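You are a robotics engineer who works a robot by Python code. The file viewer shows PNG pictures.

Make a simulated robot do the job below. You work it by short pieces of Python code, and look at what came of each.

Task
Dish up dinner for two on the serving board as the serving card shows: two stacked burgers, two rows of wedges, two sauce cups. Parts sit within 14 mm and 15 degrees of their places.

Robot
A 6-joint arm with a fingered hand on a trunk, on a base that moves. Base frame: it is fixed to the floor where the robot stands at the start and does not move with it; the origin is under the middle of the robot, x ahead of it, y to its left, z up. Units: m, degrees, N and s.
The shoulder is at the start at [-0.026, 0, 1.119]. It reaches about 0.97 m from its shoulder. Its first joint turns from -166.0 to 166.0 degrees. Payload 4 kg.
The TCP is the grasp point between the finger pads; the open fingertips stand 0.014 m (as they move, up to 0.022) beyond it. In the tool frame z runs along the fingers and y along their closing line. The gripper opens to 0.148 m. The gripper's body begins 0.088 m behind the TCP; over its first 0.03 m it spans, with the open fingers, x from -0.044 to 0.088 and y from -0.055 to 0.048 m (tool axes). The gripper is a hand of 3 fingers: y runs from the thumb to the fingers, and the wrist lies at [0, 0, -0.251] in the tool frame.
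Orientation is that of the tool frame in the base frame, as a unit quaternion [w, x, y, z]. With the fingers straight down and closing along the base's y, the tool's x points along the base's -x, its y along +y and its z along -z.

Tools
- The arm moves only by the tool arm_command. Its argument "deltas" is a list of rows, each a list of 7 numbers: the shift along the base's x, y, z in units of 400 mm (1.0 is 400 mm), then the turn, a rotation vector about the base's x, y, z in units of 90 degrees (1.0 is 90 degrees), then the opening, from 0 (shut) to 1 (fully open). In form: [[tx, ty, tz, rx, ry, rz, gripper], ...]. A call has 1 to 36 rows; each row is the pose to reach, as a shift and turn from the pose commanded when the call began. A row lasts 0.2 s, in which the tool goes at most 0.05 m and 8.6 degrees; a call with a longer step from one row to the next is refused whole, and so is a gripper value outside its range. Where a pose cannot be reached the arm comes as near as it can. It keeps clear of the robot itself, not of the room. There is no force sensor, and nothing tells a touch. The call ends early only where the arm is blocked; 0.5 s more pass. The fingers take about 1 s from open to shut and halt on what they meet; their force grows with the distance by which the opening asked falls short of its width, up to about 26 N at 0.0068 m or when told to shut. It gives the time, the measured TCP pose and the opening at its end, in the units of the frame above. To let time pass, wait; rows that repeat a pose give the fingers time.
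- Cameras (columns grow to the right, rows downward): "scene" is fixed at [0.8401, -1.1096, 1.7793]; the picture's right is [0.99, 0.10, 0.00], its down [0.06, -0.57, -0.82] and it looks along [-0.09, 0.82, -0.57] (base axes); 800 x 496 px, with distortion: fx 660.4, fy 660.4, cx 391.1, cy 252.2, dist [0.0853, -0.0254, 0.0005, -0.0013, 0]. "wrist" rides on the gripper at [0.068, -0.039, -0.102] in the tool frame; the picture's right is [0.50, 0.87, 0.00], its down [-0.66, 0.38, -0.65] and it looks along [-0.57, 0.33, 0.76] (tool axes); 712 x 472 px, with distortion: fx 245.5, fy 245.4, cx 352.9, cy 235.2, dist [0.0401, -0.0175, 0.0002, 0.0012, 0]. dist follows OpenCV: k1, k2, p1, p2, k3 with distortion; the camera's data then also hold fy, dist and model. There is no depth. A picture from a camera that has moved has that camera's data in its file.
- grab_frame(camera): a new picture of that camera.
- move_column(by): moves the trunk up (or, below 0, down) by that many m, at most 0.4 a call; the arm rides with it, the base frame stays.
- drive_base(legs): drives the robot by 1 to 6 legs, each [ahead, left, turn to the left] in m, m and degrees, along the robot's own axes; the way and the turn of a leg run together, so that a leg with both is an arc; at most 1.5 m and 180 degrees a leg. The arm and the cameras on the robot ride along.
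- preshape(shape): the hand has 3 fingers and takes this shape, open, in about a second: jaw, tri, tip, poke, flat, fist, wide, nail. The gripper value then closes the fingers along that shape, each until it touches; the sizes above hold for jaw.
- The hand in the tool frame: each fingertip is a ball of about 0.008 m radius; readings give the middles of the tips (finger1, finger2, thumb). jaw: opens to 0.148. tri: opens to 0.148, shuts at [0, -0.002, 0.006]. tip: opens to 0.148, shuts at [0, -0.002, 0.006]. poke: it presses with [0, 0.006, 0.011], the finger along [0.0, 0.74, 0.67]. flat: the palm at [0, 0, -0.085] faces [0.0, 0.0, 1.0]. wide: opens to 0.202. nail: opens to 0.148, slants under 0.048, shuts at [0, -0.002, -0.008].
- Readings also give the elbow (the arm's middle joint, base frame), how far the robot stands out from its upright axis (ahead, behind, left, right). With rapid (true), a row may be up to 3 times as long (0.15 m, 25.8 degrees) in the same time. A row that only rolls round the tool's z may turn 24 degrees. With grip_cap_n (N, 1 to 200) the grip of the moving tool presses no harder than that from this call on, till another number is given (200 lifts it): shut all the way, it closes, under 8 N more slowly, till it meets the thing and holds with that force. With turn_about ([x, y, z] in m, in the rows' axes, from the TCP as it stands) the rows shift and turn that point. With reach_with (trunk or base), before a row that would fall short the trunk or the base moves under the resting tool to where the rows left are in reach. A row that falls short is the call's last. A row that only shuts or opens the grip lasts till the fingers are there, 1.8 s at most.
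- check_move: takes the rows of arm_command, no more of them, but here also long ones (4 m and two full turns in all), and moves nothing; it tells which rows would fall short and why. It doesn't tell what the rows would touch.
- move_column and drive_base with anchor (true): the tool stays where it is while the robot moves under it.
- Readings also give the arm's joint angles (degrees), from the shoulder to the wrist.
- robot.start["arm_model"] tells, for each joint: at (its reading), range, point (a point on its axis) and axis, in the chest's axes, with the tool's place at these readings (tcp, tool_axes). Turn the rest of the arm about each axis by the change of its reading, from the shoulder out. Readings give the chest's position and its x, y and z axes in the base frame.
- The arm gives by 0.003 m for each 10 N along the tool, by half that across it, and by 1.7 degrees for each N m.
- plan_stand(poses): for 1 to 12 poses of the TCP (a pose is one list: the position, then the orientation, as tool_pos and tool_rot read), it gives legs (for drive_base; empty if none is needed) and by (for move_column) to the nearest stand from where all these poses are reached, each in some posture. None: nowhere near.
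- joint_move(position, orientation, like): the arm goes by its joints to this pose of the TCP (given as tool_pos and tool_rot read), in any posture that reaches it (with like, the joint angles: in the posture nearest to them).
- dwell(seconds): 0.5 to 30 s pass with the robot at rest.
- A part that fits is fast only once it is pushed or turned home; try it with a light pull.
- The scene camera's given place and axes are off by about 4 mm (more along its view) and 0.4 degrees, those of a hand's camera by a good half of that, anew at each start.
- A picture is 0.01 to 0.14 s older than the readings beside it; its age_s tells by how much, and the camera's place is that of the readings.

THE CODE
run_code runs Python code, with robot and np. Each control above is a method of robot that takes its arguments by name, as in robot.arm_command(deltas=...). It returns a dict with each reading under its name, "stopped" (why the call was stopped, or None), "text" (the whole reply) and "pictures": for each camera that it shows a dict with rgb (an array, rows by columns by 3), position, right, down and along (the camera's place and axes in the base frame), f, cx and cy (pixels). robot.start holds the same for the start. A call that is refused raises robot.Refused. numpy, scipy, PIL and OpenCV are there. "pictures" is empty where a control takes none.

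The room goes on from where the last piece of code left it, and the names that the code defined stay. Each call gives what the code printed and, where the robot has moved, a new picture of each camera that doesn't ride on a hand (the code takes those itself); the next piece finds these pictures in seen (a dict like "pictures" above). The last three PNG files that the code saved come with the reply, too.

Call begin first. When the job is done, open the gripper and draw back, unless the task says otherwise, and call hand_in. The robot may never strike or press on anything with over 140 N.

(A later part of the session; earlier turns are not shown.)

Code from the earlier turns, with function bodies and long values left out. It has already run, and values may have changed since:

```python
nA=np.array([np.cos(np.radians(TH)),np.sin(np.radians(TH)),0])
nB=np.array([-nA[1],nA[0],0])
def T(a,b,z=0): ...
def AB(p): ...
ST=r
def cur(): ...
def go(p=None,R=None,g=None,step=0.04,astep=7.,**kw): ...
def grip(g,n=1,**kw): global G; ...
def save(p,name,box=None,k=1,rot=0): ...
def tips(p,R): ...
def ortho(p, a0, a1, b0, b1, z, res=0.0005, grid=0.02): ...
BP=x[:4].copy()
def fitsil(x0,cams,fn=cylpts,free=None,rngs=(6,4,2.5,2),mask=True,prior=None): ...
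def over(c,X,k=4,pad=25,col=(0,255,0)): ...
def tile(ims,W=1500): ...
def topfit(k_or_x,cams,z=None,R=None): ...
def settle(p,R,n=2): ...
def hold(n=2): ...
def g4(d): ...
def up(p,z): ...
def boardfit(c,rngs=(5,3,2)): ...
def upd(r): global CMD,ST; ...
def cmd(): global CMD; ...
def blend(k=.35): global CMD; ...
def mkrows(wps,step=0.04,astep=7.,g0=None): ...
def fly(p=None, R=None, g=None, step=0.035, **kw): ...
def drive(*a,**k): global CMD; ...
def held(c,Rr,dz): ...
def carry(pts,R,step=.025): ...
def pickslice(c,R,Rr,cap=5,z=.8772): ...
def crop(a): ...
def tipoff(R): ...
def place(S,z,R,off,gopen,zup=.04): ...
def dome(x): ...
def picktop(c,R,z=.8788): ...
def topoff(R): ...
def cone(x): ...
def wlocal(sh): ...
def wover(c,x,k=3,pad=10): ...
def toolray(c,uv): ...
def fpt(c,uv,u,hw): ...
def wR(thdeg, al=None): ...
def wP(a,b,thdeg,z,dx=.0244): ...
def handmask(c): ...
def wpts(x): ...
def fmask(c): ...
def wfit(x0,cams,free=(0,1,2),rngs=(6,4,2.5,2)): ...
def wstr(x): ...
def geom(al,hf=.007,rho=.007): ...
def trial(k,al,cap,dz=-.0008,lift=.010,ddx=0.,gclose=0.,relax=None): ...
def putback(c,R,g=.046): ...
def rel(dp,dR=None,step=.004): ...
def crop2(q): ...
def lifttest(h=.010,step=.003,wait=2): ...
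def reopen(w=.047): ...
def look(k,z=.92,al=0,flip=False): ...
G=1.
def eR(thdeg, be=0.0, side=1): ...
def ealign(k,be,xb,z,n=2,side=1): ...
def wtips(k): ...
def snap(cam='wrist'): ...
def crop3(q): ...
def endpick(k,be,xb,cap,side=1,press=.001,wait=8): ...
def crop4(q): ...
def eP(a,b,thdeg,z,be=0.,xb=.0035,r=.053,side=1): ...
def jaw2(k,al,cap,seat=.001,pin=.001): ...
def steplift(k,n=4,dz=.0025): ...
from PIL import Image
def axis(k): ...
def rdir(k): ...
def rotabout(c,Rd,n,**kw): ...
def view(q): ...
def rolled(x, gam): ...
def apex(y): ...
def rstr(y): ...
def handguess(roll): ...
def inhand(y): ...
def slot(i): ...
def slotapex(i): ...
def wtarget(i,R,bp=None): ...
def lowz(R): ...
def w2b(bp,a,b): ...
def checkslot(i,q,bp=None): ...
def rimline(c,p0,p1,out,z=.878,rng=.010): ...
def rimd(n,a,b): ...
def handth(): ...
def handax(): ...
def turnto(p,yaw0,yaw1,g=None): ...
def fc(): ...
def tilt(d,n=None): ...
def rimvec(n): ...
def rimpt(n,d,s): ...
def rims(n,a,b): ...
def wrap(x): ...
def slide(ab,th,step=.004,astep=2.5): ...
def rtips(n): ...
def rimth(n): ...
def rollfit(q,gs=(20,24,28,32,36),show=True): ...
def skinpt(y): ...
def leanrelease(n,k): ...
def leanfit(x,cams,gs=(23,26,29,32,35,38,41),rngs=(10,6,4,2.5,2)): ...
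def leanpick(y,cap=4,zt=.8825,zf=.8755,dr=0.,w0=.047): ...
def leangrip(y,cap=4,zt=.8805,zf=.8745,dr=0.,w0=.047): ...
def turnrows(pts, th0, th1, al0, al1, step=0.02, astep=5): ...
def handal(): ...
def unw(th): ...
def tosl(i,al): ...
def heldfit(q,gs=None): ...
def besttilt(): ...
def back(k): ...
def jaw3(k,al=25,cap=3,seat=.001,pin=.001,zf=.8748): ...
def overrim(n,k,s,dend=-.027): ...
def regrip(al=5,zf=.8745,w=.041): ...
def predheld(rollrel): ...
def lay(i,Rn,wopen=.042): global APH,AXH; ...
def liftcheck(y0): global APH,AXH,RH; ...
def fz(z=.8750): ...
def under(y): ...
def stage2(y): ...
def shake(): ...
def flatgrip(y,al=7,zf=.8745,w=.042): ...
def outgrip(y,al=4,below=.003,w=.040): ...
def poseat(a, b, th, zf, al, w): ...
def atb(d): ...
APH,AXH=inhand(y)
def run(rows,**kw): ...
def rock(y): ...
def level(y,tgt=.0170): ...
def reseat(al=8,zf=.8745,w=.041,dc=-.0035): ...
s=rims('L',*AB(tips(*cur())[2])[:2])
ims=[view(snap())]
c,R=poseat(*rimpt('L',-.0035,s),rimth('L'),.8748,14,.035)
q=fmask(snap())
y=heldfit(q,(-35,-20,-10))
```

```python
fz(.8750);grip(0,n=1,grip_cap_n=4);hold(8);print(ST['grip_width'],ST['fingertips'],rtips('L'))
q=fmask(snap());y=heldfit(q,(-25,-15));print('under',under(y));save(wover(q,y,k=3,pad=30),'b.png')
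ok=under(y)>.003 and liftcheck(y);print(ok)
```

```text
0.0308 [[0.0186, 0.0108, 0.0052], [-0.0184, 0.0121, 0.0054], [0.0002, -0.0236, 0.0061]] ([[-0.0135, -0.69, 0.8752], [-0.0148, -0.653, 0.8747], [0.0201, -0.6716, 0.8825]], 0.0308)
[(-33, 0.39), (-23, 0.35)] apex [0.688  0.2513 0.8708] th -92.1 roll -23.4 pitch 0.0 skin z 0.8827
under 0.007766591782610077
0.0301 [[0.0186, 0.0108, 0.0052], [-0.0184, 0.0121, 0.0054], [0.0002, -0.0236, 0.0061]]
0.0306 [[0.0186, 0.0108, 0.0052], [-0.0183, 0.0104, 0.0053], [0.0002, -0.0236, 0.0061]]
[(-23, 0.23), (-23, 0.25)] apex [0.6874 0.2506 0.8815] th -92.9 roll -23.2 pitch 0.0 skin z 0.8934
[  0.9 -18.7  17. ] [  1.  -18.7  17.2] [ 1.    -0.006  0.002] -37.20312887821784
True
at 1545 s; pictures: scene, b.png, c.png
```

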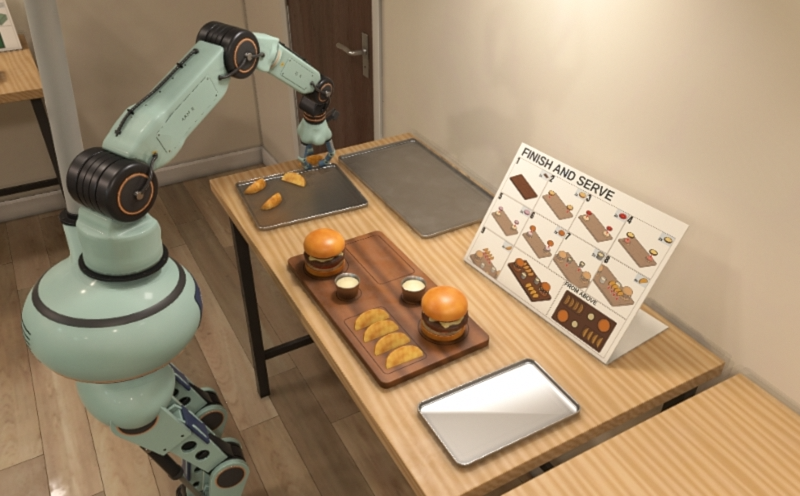

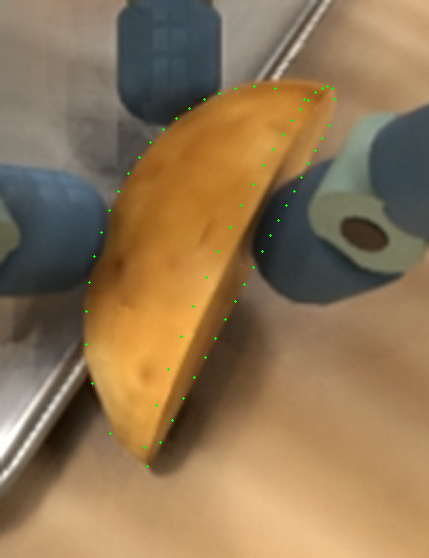

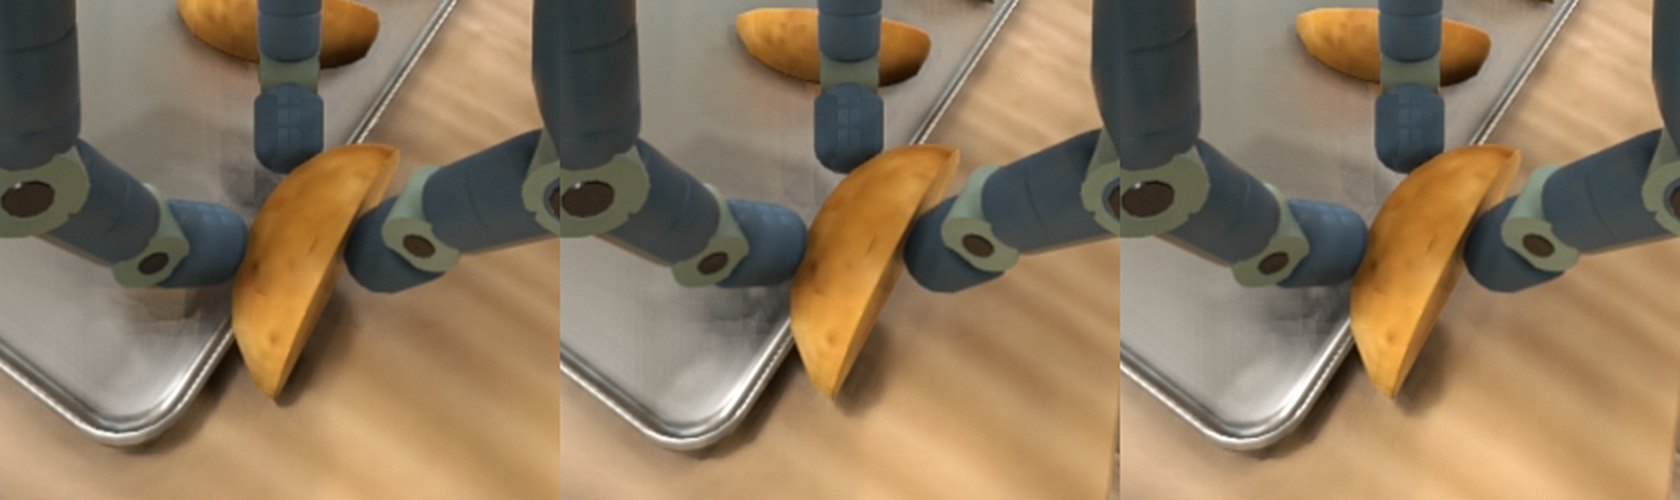

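```python
al=min(besttilt(),14);print(al);Rn=tosl(4,al);lay(4,Rn,wopen=.044)
```

```text
14
0.0314 [[0.0188, 0.0101, 0.005], [-0.0183, 0.0104, 0.0053], [0.0002, -0.0236, 0.0061]]
in hand [  1.8 -19.2  16.6] [ 1.    -0.005 -0.001] 0.21
board shift mm [0.5 0.3] deg 0.05 86 0.5
yaw off 0.3442326838228382
[[0.0155, 0.0102, 0.0039], [-0.0166, 0.0105, 0.0052], [0.0004, -0.0228, 0.0051]] [ 0.0014  0.0007 -0.0008]
slot 4 err uv mm [-3.7  3. ] deg 1.5 res 0.22
at 1565 s; pictures: scene, a.png, b.png
```

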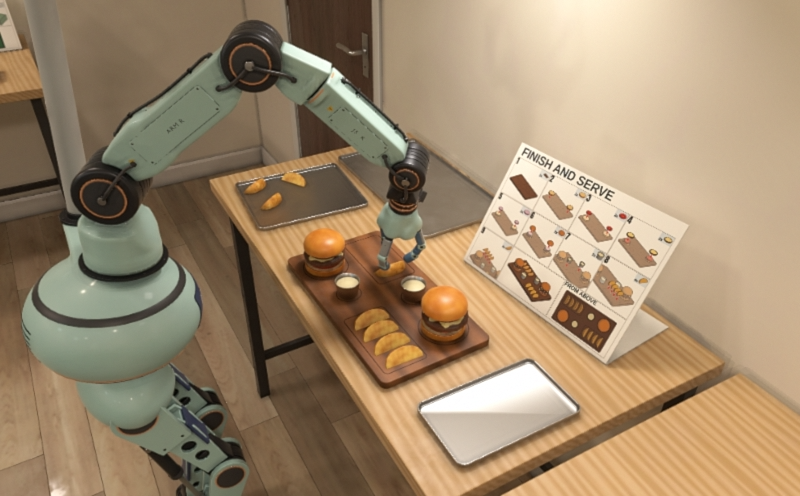

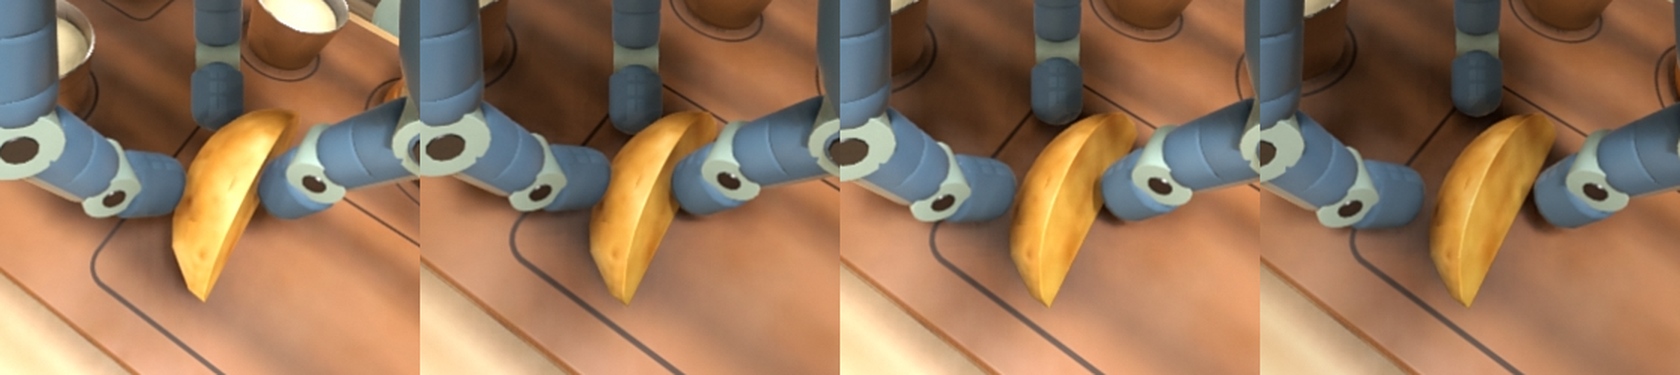

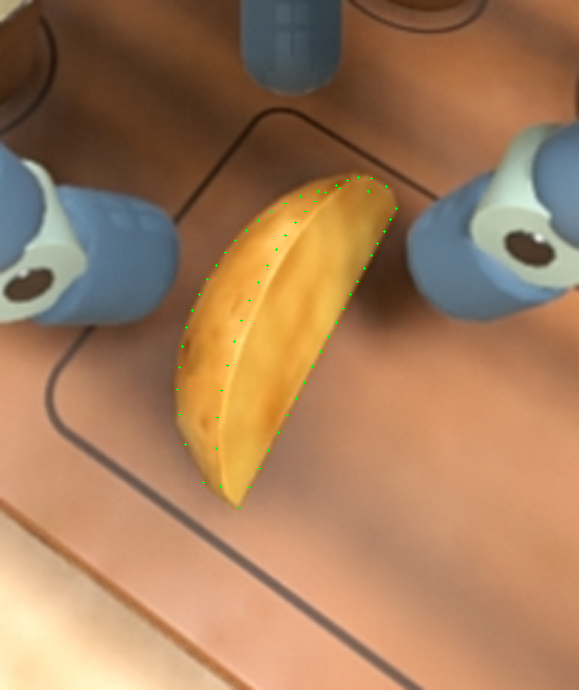

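```python
back(4);q=look(4);jaw3(4);ims=[view(snap())]
tilt(7);fz();ims.append(view(snap()));print(wtips(4).tolist(),ST['grip_width'])
slide((.60,.065),handth()-20);ims.append(view(snap()));print(rtips('L'))
s=rims('L',.685,.23)
slide(rimpt('L',-.16,s),rimth('L'));ims.append(view(snap()));print(rtips('L'))
save(tile(ims,1200),'c.png',k=1.5)
assert .011<ST['grip_width']<.028
y,q=overrim('L',4,s,dend=-.0255)
```

```text
wedge 4 [0.5071 0.118 ] th -54.7 z 0.8690 [] 0.17
[[0.0473, 0.0231, 0.8732], [0.0478, -0.0231, 0.8727], [0.0116, 0.0002, 0.8894]]
0.0153 [[0.0058, 0.003, 0.0055], [-0.0063, 0.0031, 0.0057], [-0.0003, -0.0244, 0.0062]]
[[0.0353, 0.007, 0.8791], [0.0353, -0.0051, 0.8789], [0.0102, 0.0009, 0.8901]] 0.0153
[[0.0349, 0.007, 0.8788], [0.0349, -0.0051, 0.8786], [0.0134, 0.001, 0.8923]] 0.015
([[-0.1703, -0.6012, 0.8789], [-0.1735, -0.5895, 0.8782], [-0.1526, -0.5882, 0.8917]], 0.015)
([[-0.1601, -0.6777, 0.8784], [-0.1594, -0.6656, 0.8778], [-0.1392, -0.671, 0.8912]], 0.015)
([[-0.0461, -0.6759, 0.8791], [-0.0465, -0.664, 0.8792], [-0.0263, -0.6693, 0.8926]], 0.0148)
([[-0.0468, -0.6767, 0.8786], [-0.0469, -0.664, 0.8793], [-0.0329, -0.6696, 0.8971]], 0.0129)
([[-0.026, -0.6765, 0.8773], [-0.0261, -0.6638, 0.878], [-0.012, -0.6696, 0.8958]], 0.0128)
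[(23, np.float64(0.61)), (26, np.float64(0.41)), (29, np.float64(0.33)), (32, np.float64(0.21)), (35, np.float64(0.19)), (38, np.float64(0.39)), (41, np.float64(0.39))]
apex [0.6857 0.2467 0.8862] th -95.7 roll 35.0 pitch 0.0 skin z 0.8690 0.013252754496774766
at 1612 s; pictures: scene, c.png, a.png, b.png
```

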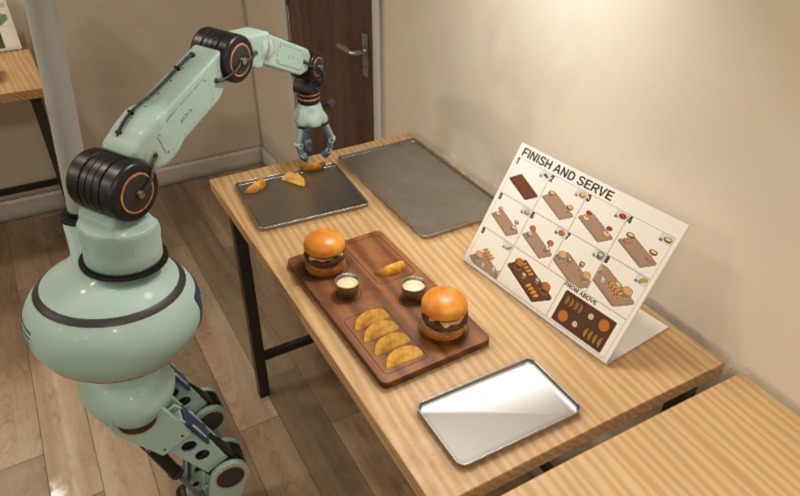

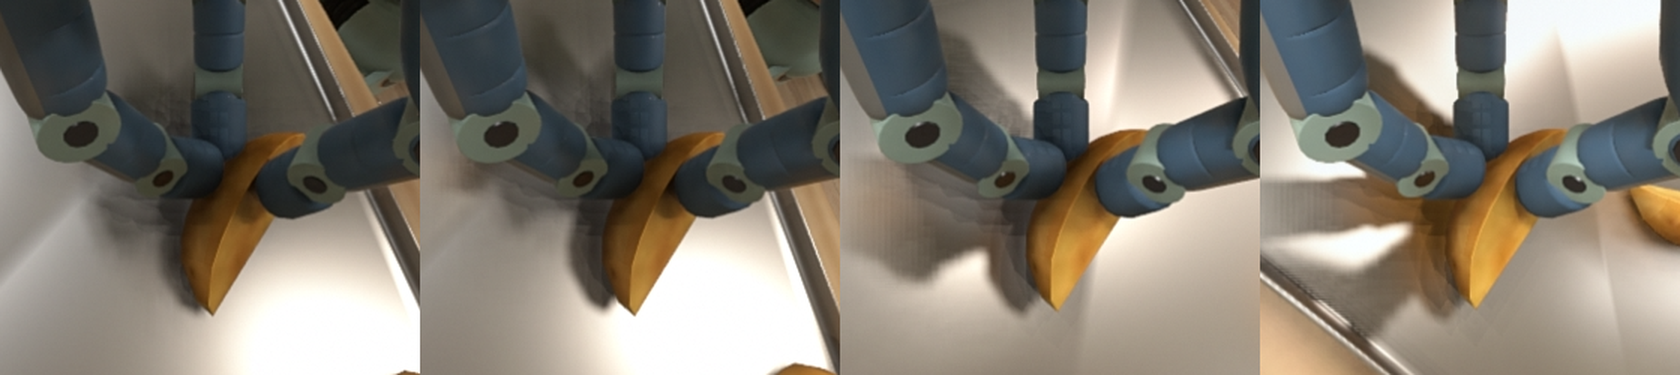

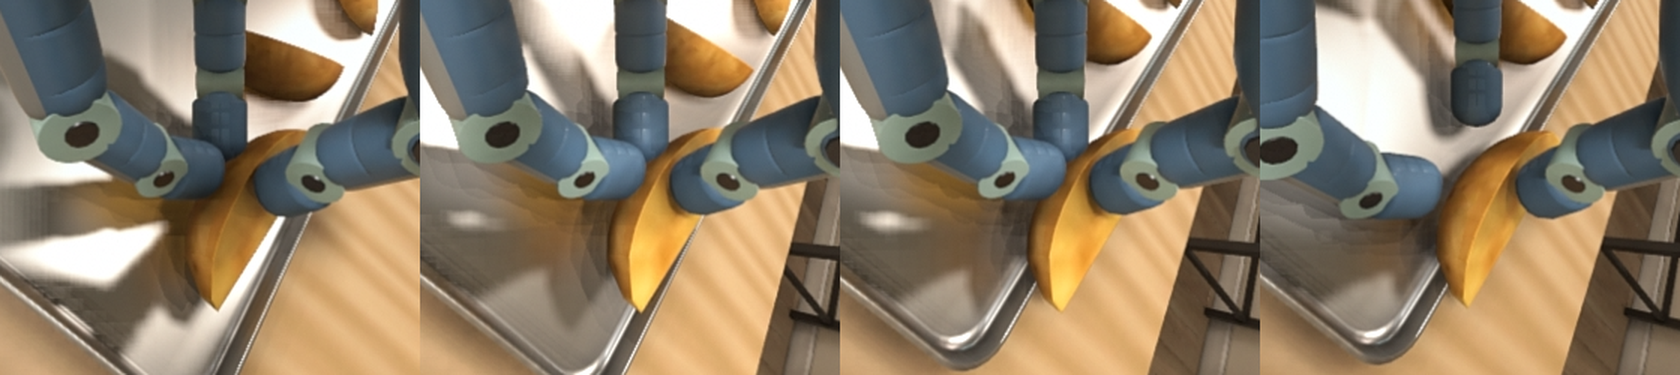

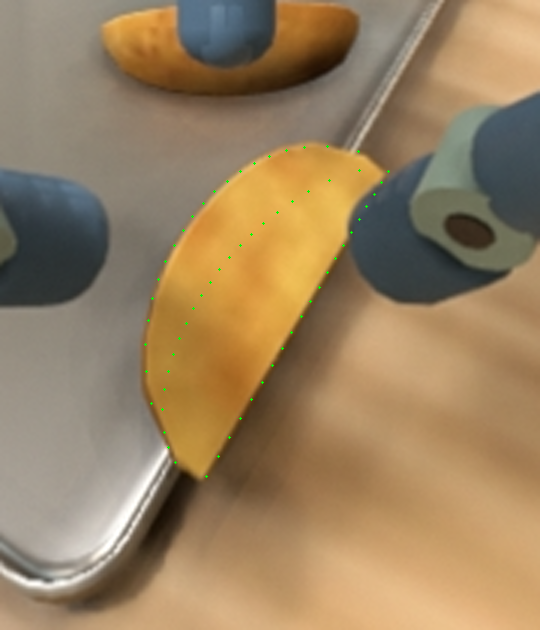

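```python
y=rock(y);y=level(y);y=reseat()
```

```text
dr -0.0009495507310049549
[[0.71, 0.2133, 0.875], [0.6562, 0.216, 0.8744], [0.6857, 0.2603, 0.8818]]
0.0334 [[0.0186, 0.0106, 0.0044], [-0.0197, 0.0107, 0.0048], [0.0006, -0.0238, 0.0062]] [[0.7009, 0.2195, 0.8771], [0.6626, 0.2217, 0.8768], [0.6849, 0.2548, 0.8805]]
[(2, 0.31), (2, 0.32), (0, 0.34)] apex [0.6849 0.2526 0.8785] th -91.7 roll 2.3 pitch 0.0 skin z 0.8773
under 0.00036495443889406065 apex rimd 0.019131740485043625
[(-1, 0.34), (5, 0.33)] apex [0.6872 0.2494 0.8778] th -91.0 roll 4.7 pitch 0.0 skin z 0.8753
rimd 0.01602021973682516 under -0.0007159331153623327 ([[-0.0166, -0.6896, 0.8758], [-0.0167, -0.6511, 0.8762], [0.0176, -0.6714, 0.8799]], 0.0334)
[(-1, 0.32), (0, 0.29)] apex [0.6853 0.2486 0.8768] th -91.6 roll 0.2 pitch 0.0 skin z 0.8767
rimd 0.01514695642730407 under -0.00022427612336550773 ([[-0.0181, -0.6882, 0.8765], [-0.0175, -0.6488, 0.8774], [0.0156, -0.6684, 0.8809]], 0.0301)
[(-2, 0.3), (0, 0.33)] apex [0.6869 0.2519 0.8781] th -91.8 roll -2.2 pitch 0.0 skin z 0.8792
rimd 0.018574996742270422 under 0.0005475076996850348 ([[-0.0149, -0.6878, 0.8789], [-0.0147, -0.6515, 0.8785], [0.0199, -0.6698, 0.8842]], 0.0317)
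([[-0.0143, -0.6928, 0.874], [-0.0148, -0.6465, 0.875], [0.0256, -0.6695, 0.8794]], 0.0412)
[(-34, 0.44), (-34, 0.42), (-34, 0.42), (-34, 0.45)] apex [0.6885 0.252  0.8694] th -93.4 roll -33.7 pitch 0.0 skin z 0.8860
rimd 0.018781740803266778 under 0.011506553798885766
at 1627 s; pictures: scene, a.png, b.png
```

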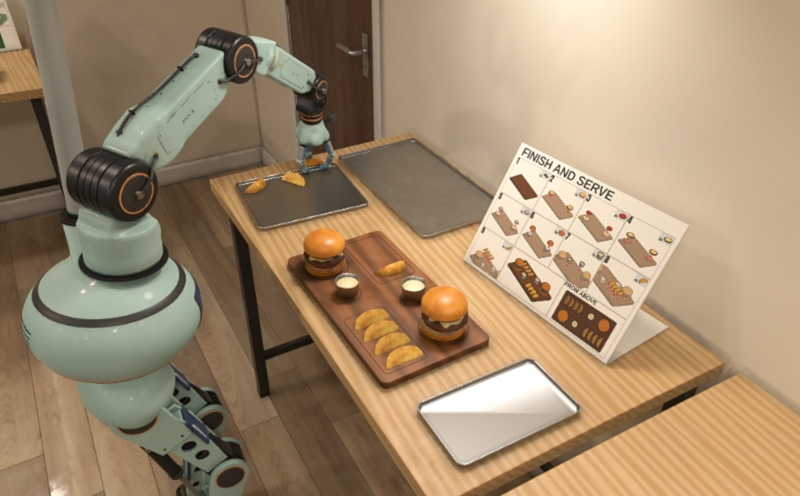

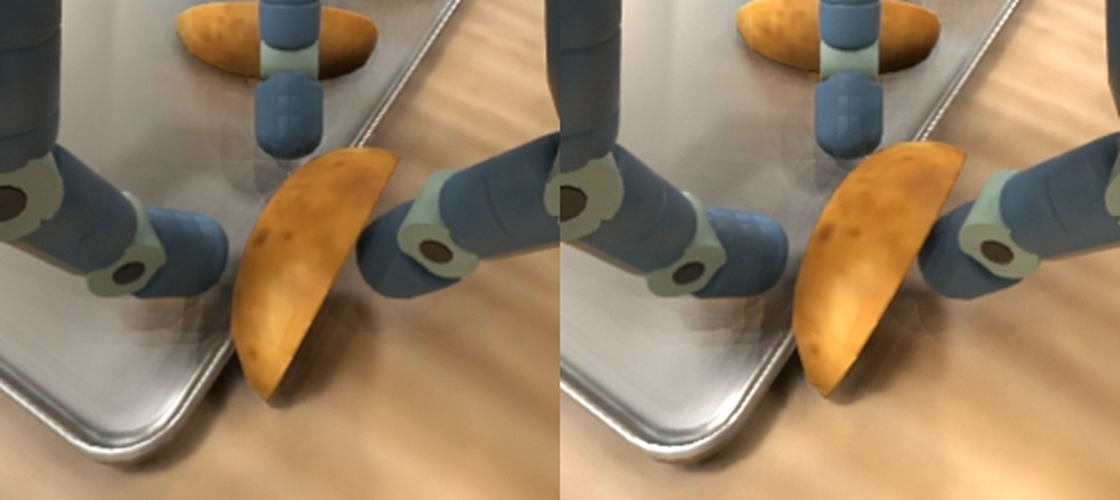

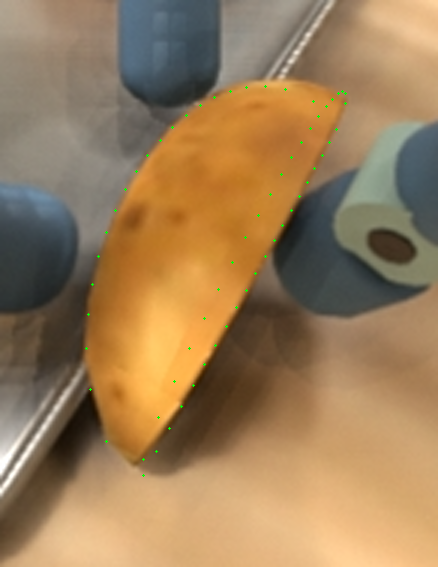

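```python
def settle(al=13):
    s=rims('L',*AB(tips(*cur())[2])[:2])
    c,R=poseat(*rimpt('L',-.002,s),rimth('L'),.8748,al,.041);go(c,R,step=.002,astep=2);hold(2);print(rtips('L'));ims=[view(snap())]
    c,R=poseat(*rimpt('L',-.0035,s),rimth('L'),.8748,al,.035);go(c,R,g=g4(.035),step=.0005);hold(3);fz(.8750);print(rtips('L'))
    q=fmask(snap());ims.append(view(q));y=heldfit(q,(-28,-20,-10));print('rimd',rimd('L',*apex(y)[:2]),'under',under(y))
    if under(y)>.004:
        grip(0,n=1,grip_cap_n=4);hold(8);print(ST['grip_width'],ST['fingertips'],rtips('L'))
        q=fmask(snap());ims.append(view(q));y=heldfit(q,(-25,-15));print('under',under(y))
    save(tile(ims),'a.png',k=2);save(wover(q,y,k=3,pad=30),'b.png');return y
y=settle()
ok=G==0 and under(y)>.003 and liftcheck(y);print(ok)
```

```text
([[-0.0151, -0.6912, 0.8756], [-0.0156, -0.6449, 0.8767], [0.0238, -0.6682, 0.8854]], 0.0412)
([[-0.0132, -0.6905, 0.8743], [-0.0131, -0.6499, 0.8755], [0.0222, -0.6708, 0.8829]], 0.0333)
[(-31, 0.55), (-31, 0.47), (-31, 0.51)] apex [0.6871 0.2502 0.8696] th -92.8 roll -30.7 pitch 0.0 skin z 0.8849
rimd 0.016886830083628346 under 0.009960642718225166
0.0334 [[0.0177, 0.0099, 0.0034], [-0.0164, 0.0097, 0.0053], [-0.0001, -0.025, 0.006]] ([[-0.0134, -0.6878, 0.8772], [-0.0127, -0.6537, 0.8754], [0.0213, -0.6701, 0.8824]], 0.0334)
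[(-32, 0.51), (-32, 0.52)] apex [0.6872 0.249  0.87  ] th -92.3 roll -32.4 pitch 0.0 skin z 0.8860
under 0.00974653653272195
0.0305 [[0.0187, 0.0091, 0.0054], [-0.0179, 0.0104, 0.0048], [0.0005, -0.0236, 0.0068]]
0.0305 [[0.0187, 0.0091, 0.0054], [-0.0179, 0.0104, 0.0048], [0.0005, -0.0236, 0.0068]]
[(-33, 0.72), (-33, 0.68)] apex [0.6878 0.2492 0.8799] th -91.9 roll -33.4 pitch 0.0 skin z 0.8964
[  1.4 -16.8  16.8] [  1.5 -16.5  17.8] [ 1.    -0.025  0.007] -46.37474022978188
True
at 1639 s; pictures: scene, a.png, b.png, c.png
```

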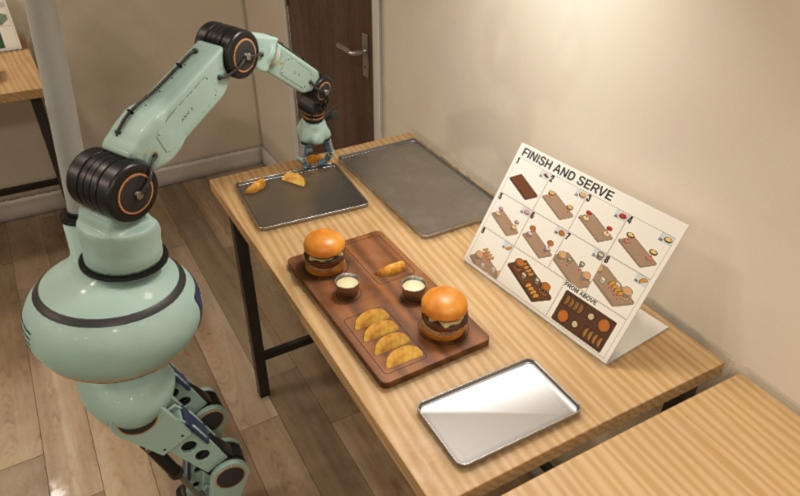

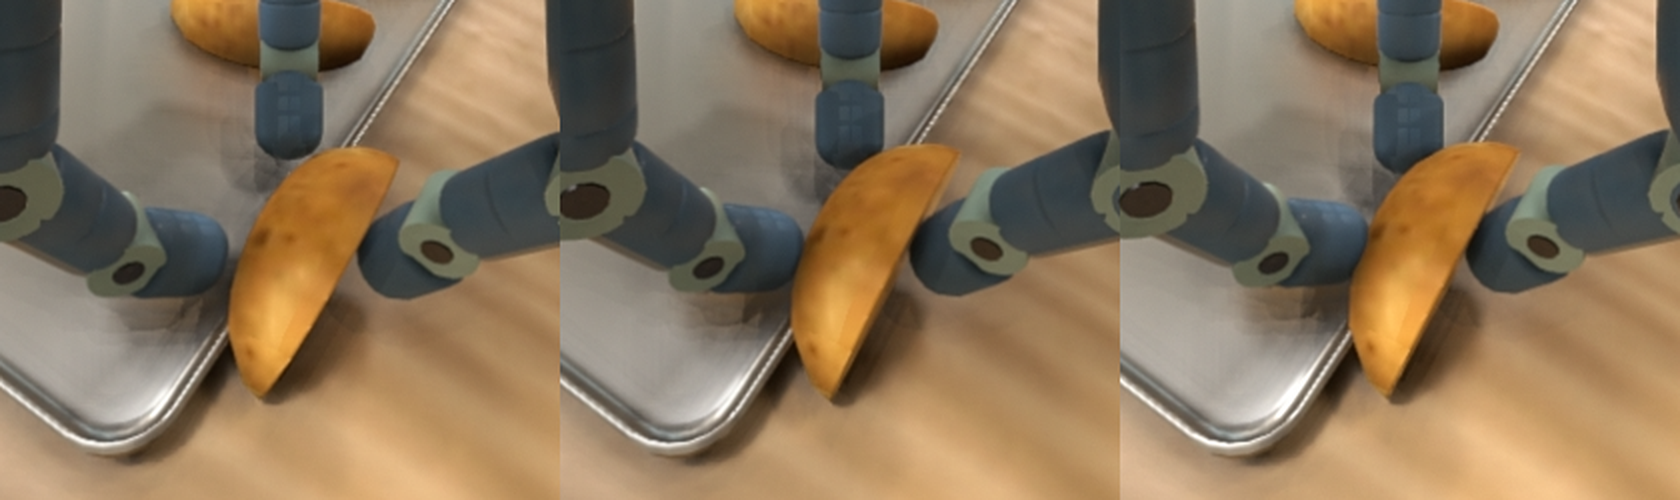

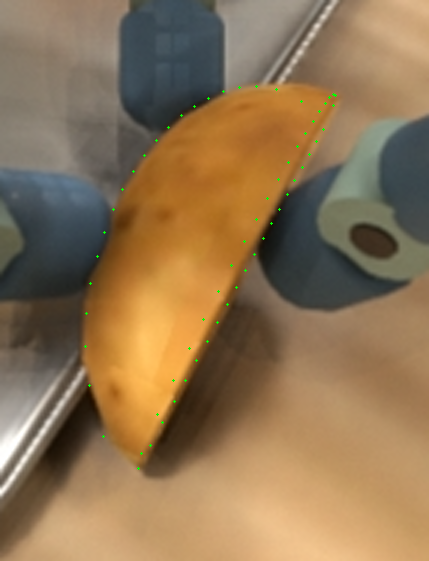

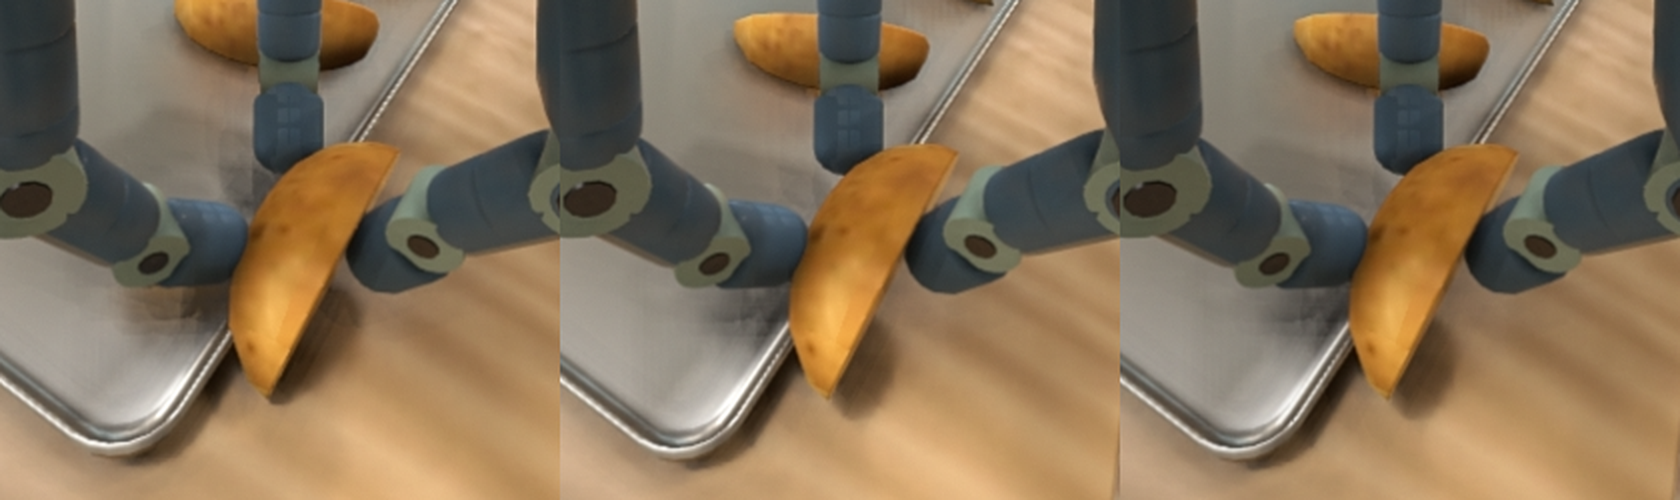

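```python
APH=APH+[0,-.001,.001]
al=min(besttilt(),15);print(al);Rn=tosl(5,al);lay(5,Rn,wopen=.044)
q=snap();checkslot(4,q)
```

```text
15
0.0254 [[0.0129, 0.0079, 0.0042], [-0.0129, 0.0086, 0.0041], [0.0005, -0.0192, 0.0052]]
Traceback (most recent call last):
  File "code158", line 2, in <module>
    al=min(besttilt(),15);print(al);Rn=tosl(5,al);lay(5,Rn,wopen=.044)
                                                  ~~~^^^^^^^^^^^^^^^^^
  File "code130", line 4, in lay
    fly(up(c,c[2]+.03),Rn,step=.008);q1=fmask(snap());y,e=wfit(predheld(RH),[q1],free=(0,1,2,3,8),rngs=(4,3,2));A2,X2=inhand(y);print('in hand',(A2*1000).round(1),X2.round(3),round(e,2))
                                                          ~~~~^^^^^^^^^^^^^^^^^^^^^^^^^^^^^^^^^^^^^^^^^^^^^^^^^
  File "code71", line 31, in wfit
    s=least_squares(res,x[free],loss='soft_l1',f_scale=.5,x_scale=np.array([.001,.001,.02,.001,.001,.001,.02,.01,.02,.02])[free]);x[free]=s.x
  File "code71", line 30, in res
    xx=x.copy();xx[free]=y;X=wpts(xx);return np.concatenate([((proj(c,X[i]*(1-w)+X[j]*w)-o)*n).sum(1) for c,i,j,w,o,n in obs])
                                             ~~~~~~~~~~~~~~^^^^^^^^^^^^^^^^^^^^^^^^^^^^^^^^^^^^^^^^^^^^^^^^^^^^^^^^^^^^^^^^^^^
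ValueError: need at least one array to concatenate
at 1649 s; pictures: scene
```

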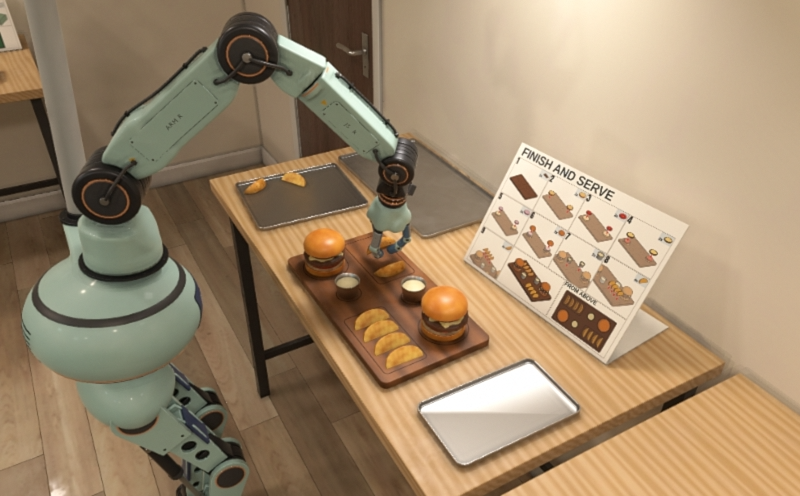

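```python
q=fmask(snap());print(ST['grip_width'],ST['fingertips'],AB(cur()[0]))
Image.fromarray(q['rgb'][::-1,::-1]).resize((1424,944),Image.LANCZOS).save('w.png')
save(seen['scene'],'s.png',box=(340,190,450,300),k=7)
```

```text
0.0254 [[0.0129, 0.0079, 0.0042], [-0.0129, 0.0086, 0.0041], [0.0005, -0.0192, 0.0052]] [ 0.63485388 -0.29893196  0.9276    ]
at 1649 s; pictures: w.png, s.png
```

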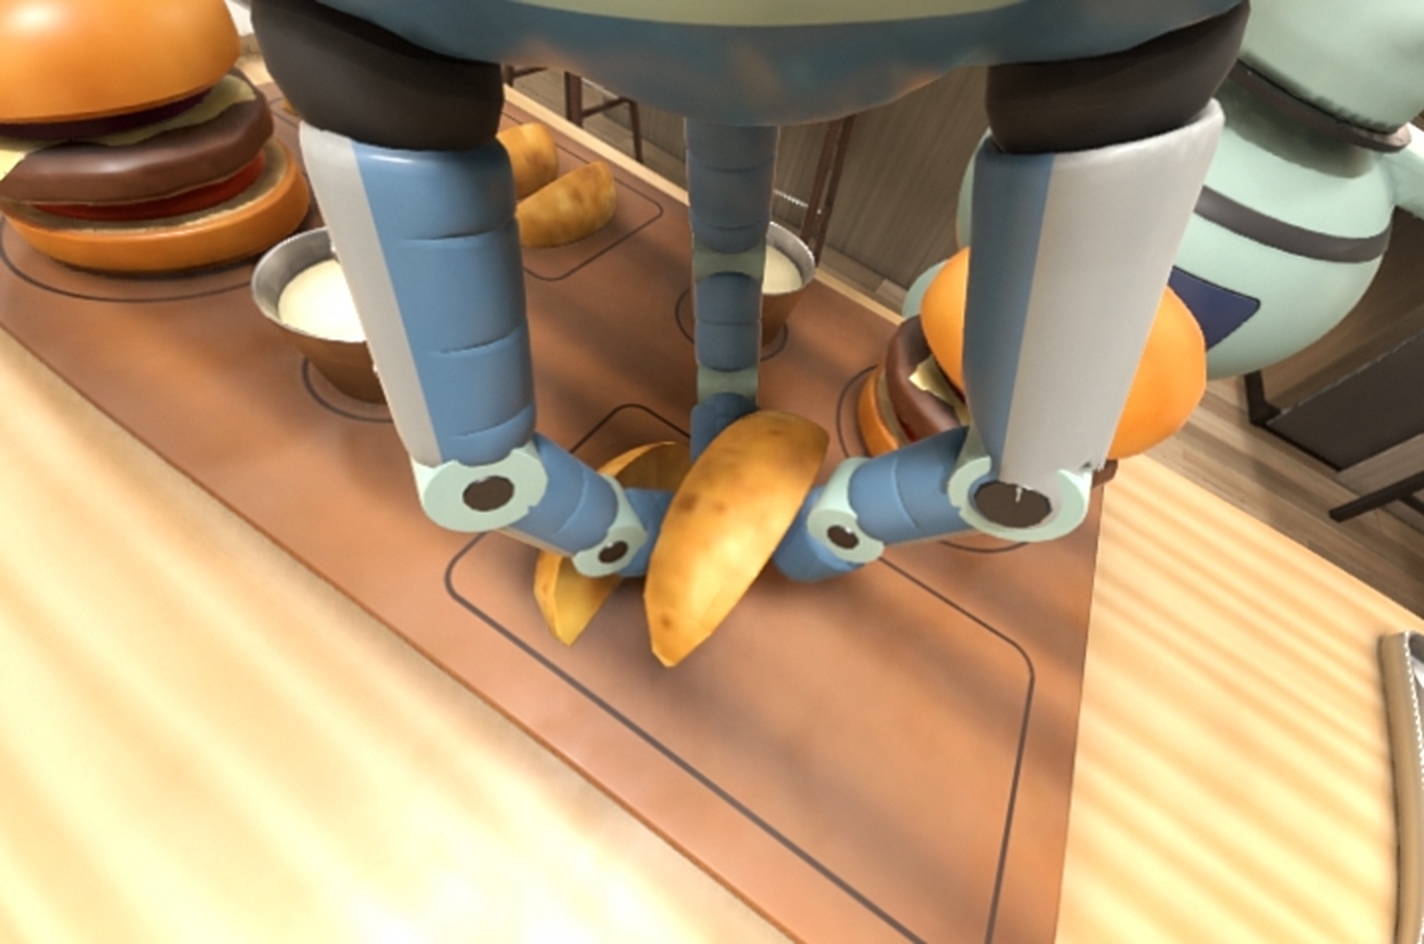

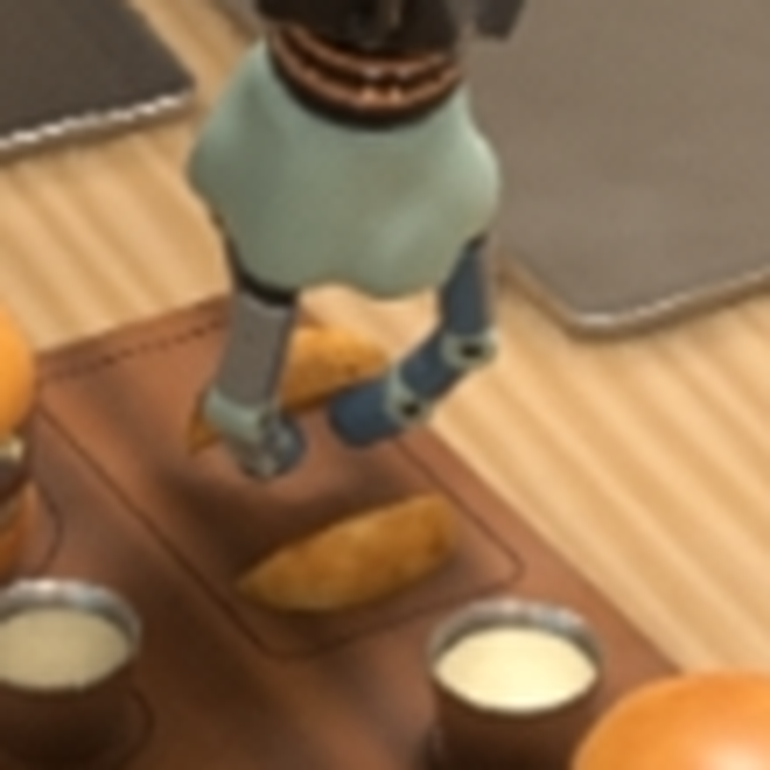

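```python
res=[]
for rh in (-70,-62):
  for ap in ([.002,-.0115,.011],[.002,-.009,.010]):
    APH=np.array(ap);RH=rh
    try: y,e=wfit(predheld(RH),[q],free=(0,1,2,3,8),rngs=(8,6,4,3,2));res.append((e,y));print(rstr(y),round(e,2),(inhand(y)[0]*1000).round(1))
    except ValueError: pass
y=min(res,key=lambda o:o[0])[1];APH,AXH=inhand(y);RH=np.degrees(y[8])-handal();print(APH,AXH,RH)
save(wover(q,y,k=4,pad=30),'b.png')
```

```text
apex [ 0.6372 -0.2888  0.9219] th -88.6 roll -53.2 pitch 0.0 skin z 0.9459 0.19 [ 2.7 -8.2  8.1]
apex [ 0.6369 -0.2908  0.9202] th -85.9 roll -55.3 pitch 0.0 skin z 0.9449 0.3 [ 2.3 -5.8  9.2]
apex [ 0.6369 -0.2909  0.9202] th -85.8 roll -55.3 pitch 0.0 skin z 0.9449 0.27 [ 2.3 -5.8  9.2]
apex [ 0.6369 -0.2908  0.9202] th -85.8 roll -55.3 pitch 0.0 skin z 0.9449 0.27 [ 2.3 -5.8  9.2]
[ 0.00269644 -0.00824617  0.00808818] [ 0.99995856  0.00841033 -0.00348552] -68.18040609478102
at 1649 s; pictures: b.png
```

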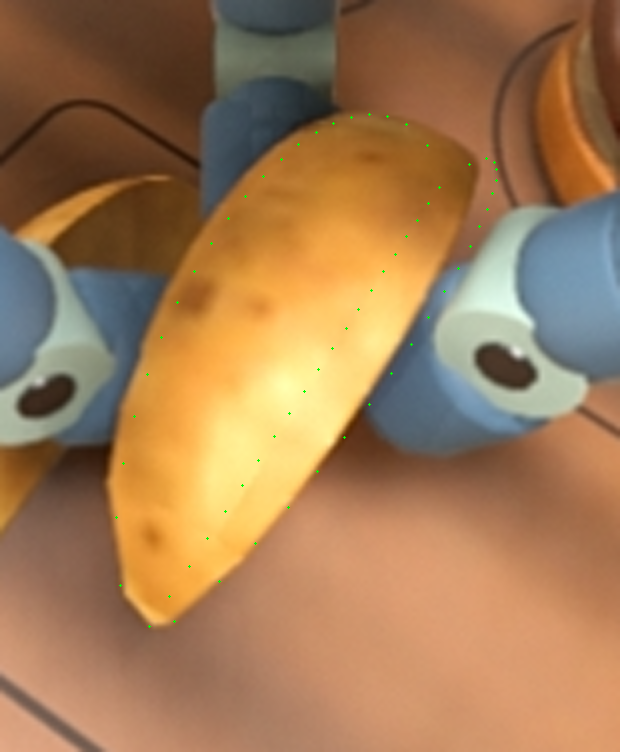

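```python
def laycradle(i,al=20):
    u,v,sg=slot(i);th=np.degrees(BP[3])+sg*90;Rn=wR(th,al);rd=np.cos(np.radians(th))*nA+np.sin(np.radians(th))*nB
    c=wtarget(i,Rn);c[2]=lowz(Rn)+.002
    fly(up(c,c[2]+.025),Rn,step=.006);q1=fmask(snap());bp=boardfit(q1)
    if np.abs(bp-BP)[:2].max()>.004: bp=BP
    c=up(wtarget(i,Rn,bp),c[2]);f=np.array(ST['fingertips']);yf=f[:2,1].mean();qt=-f[2,1];print(ST['grip_width'],f.tolist())
    fly(up(c,c[2]+.007),Rn,step=.005);c=c+np.clip(up(c,c[2]+.007)-cur()[0],-.0015,.0015);go(c,Rn,step=.002);hold(2);ims=[view(snap())];print(AB(tips(*cur())).round(4).tolist())
    tot=.0335-(.0155-APH[1])
    for w_ in (.029,.035,.041,.046):
        qq=w_/2+.008;sh=min(max(qq-qt,0),tot) if w_<.045 else tot;dz=(qq/2-yf)*np.sin(np.radians(al))
        go(c+[0,0,dz]+rd*sh,Rn,g=g4(w_),step=.001);hold(3);ims.append(view(snap()));print(AB(tips(*cur())).round(4).tolist())
    save(tile(ims,900),'a.png',k=1.8)
APH=np.array([.0025,-.007,.009]);AXH=np.array([1.,0,0])
laycradle(5)
```

```text
board shift mm [ 0.6 -0. ] deg -0.03 71 0.57
0.0254 [[0.0129, 0.0079, 0.0042], [-0.0129, 0.0086, 0.0041], [0.0005, -0.0192, 0.0052]]
[[0.6486, -0.2915, 0.8897], [0.6229, -0.2931, 0.8896], [0.6354, -0.2662, 0.8982]]
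[[0.6575, -0.2988, 0.8887], [0.6168, -0.2995, 0.8885], [0.6363, -0.2675, 0.9007]]
[[0.6565, -0.3029, 0.8893], [0.6114, -0.3053, 0.889], [0.6338, -0.2676, 0.9018]]
[[0.6621, -0.3078, 0.8879], [0.6125, -0.309, 0.8882], [0.6364, -0.2681, 0.9034]]
[[0.6631, -0.3099, 0.8887], [0.609, -0.311, 0.8879], [0.6344, -0.2663, 0.9048]]
at 1662 s; pictures: scene, a.png
```

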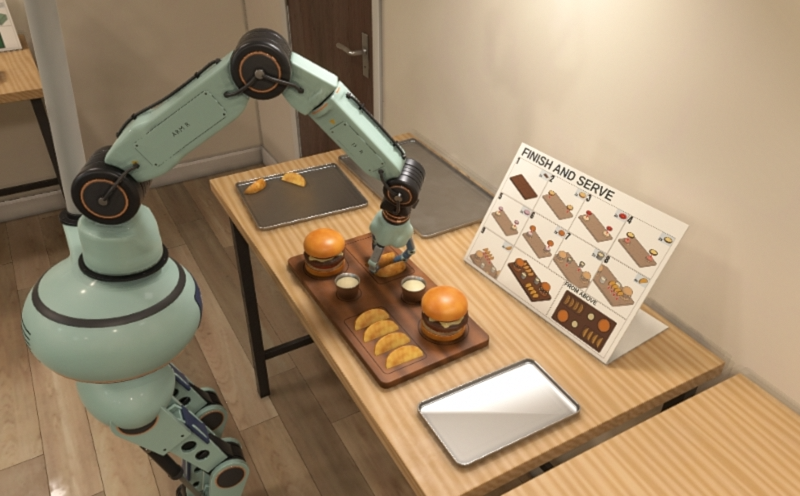

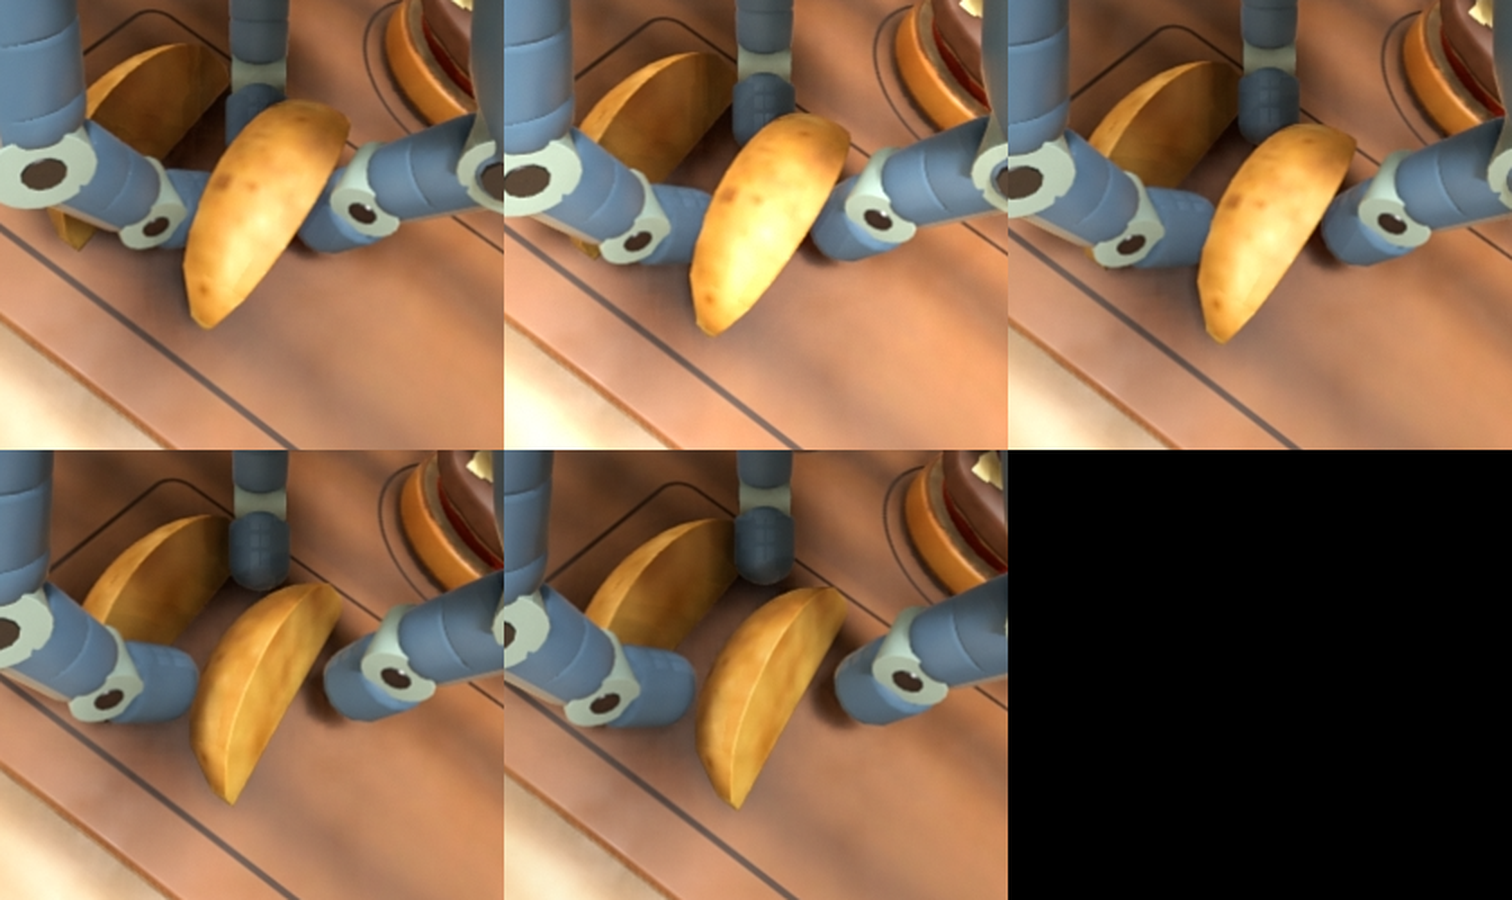

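```python
rel([0,0,.04],step=.007);hold(2);q=snap();checkslot(5,q);checkslot(4,q)
back(1);q=look(1);jaw3(1);ims=[view(snap())]
tilt(7);fz();ims.append(view(snap()));print(wtips(1).tolist(),ST['grip_width'])
slide((.535,.085),handth()-15);ims.append(view(snap()));print(rtips('L'))
slide((.62,.06),rimth('L'))
s=rims('L',.685,.23)
slide(rimpt('L',-.165,s),rimth('L'));ims.append(view(snap()));print(rtips('L'))
save(tile(ims,1200),'c.png',k=1.5)
assert .011<ST['grip_width']<.028
```

```text
slot 5 err uv mm [-1.5  0.3] deg 1.0 res 0.23
slot 4 err uv mm [-2.6  2.6] deg 0.8 res 0.36
wedge 1 [0.4976 0.2174] th -59.5 z 0.8690 [] 0.19
[[0.0455, 0.0208, 0.8727], [0.045, -0.0245, 0.8741], [0.0089, -0.001, 0.8905]]
0.0157 [[0.0042, 0.0036, 0.0047], [-0.0085, 0.0054, 0.0045], [-0.0004, -0.0241, 0.006]]
[[0.0341, 0.003, 0.8786], [0.0358, -0.0097, 0.878], [0.0084, -0.0016, 0.8892]] 0.0153
[[0.0339, 0.003, 0.8784], [0.0356, -0.0097, 0.8776], [0.0097, -0.0016, 0.892]] 0.0153
([[-0.1526, -0.5366, 0.8747], [-0.1564, -0.5253, 0.8744], [-0.1466, -0.5293, 0.882]], 0.0002)
([[-0.1649, -0.6755, 0.875], [-0.1648, -0.6636, 0.8748], [-0.1568, -0.6706, 0.8822]], 0.0002)
Traceback (most recent call last):
  File "code162", line 9, in <module>
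    assert .011<ST['grip_width']<.028
           ^^^^^^^^^^^^^^^^^^^^^^^^^^
AssertionError
at 1698 s; pictures: scene, c.png
```

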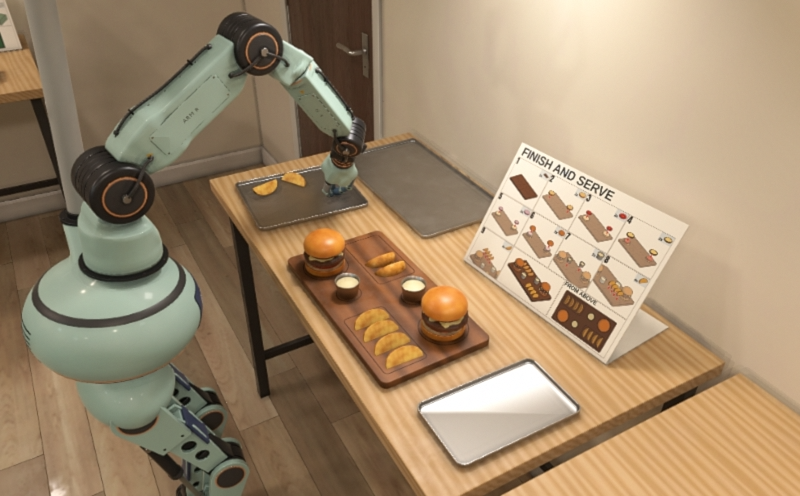

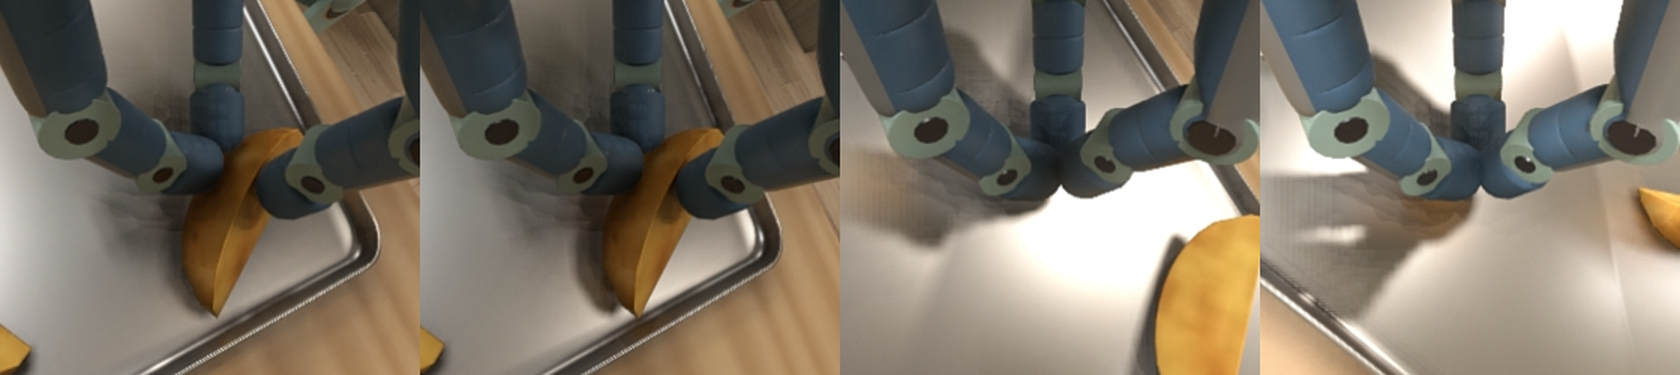

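```python
rel([0,0,.04],step=.01);go(T(.62,.10,.97),wR(-90,0),g=g4(.047));fly(T(.53,.13,1.0),wR(-90,0),g=g4(.09))
q=fmask(snap());save(ortho(q,.44,.68,.06,.27,.869,res=.0003),'a.png')
Image.fromarray(q['rgb'][::-1,::-1]).resize((1424,944),Image.LANCZOS).save('w.png')
```

```text
at 1702 s; pictures: scene, a.png, w.png
```

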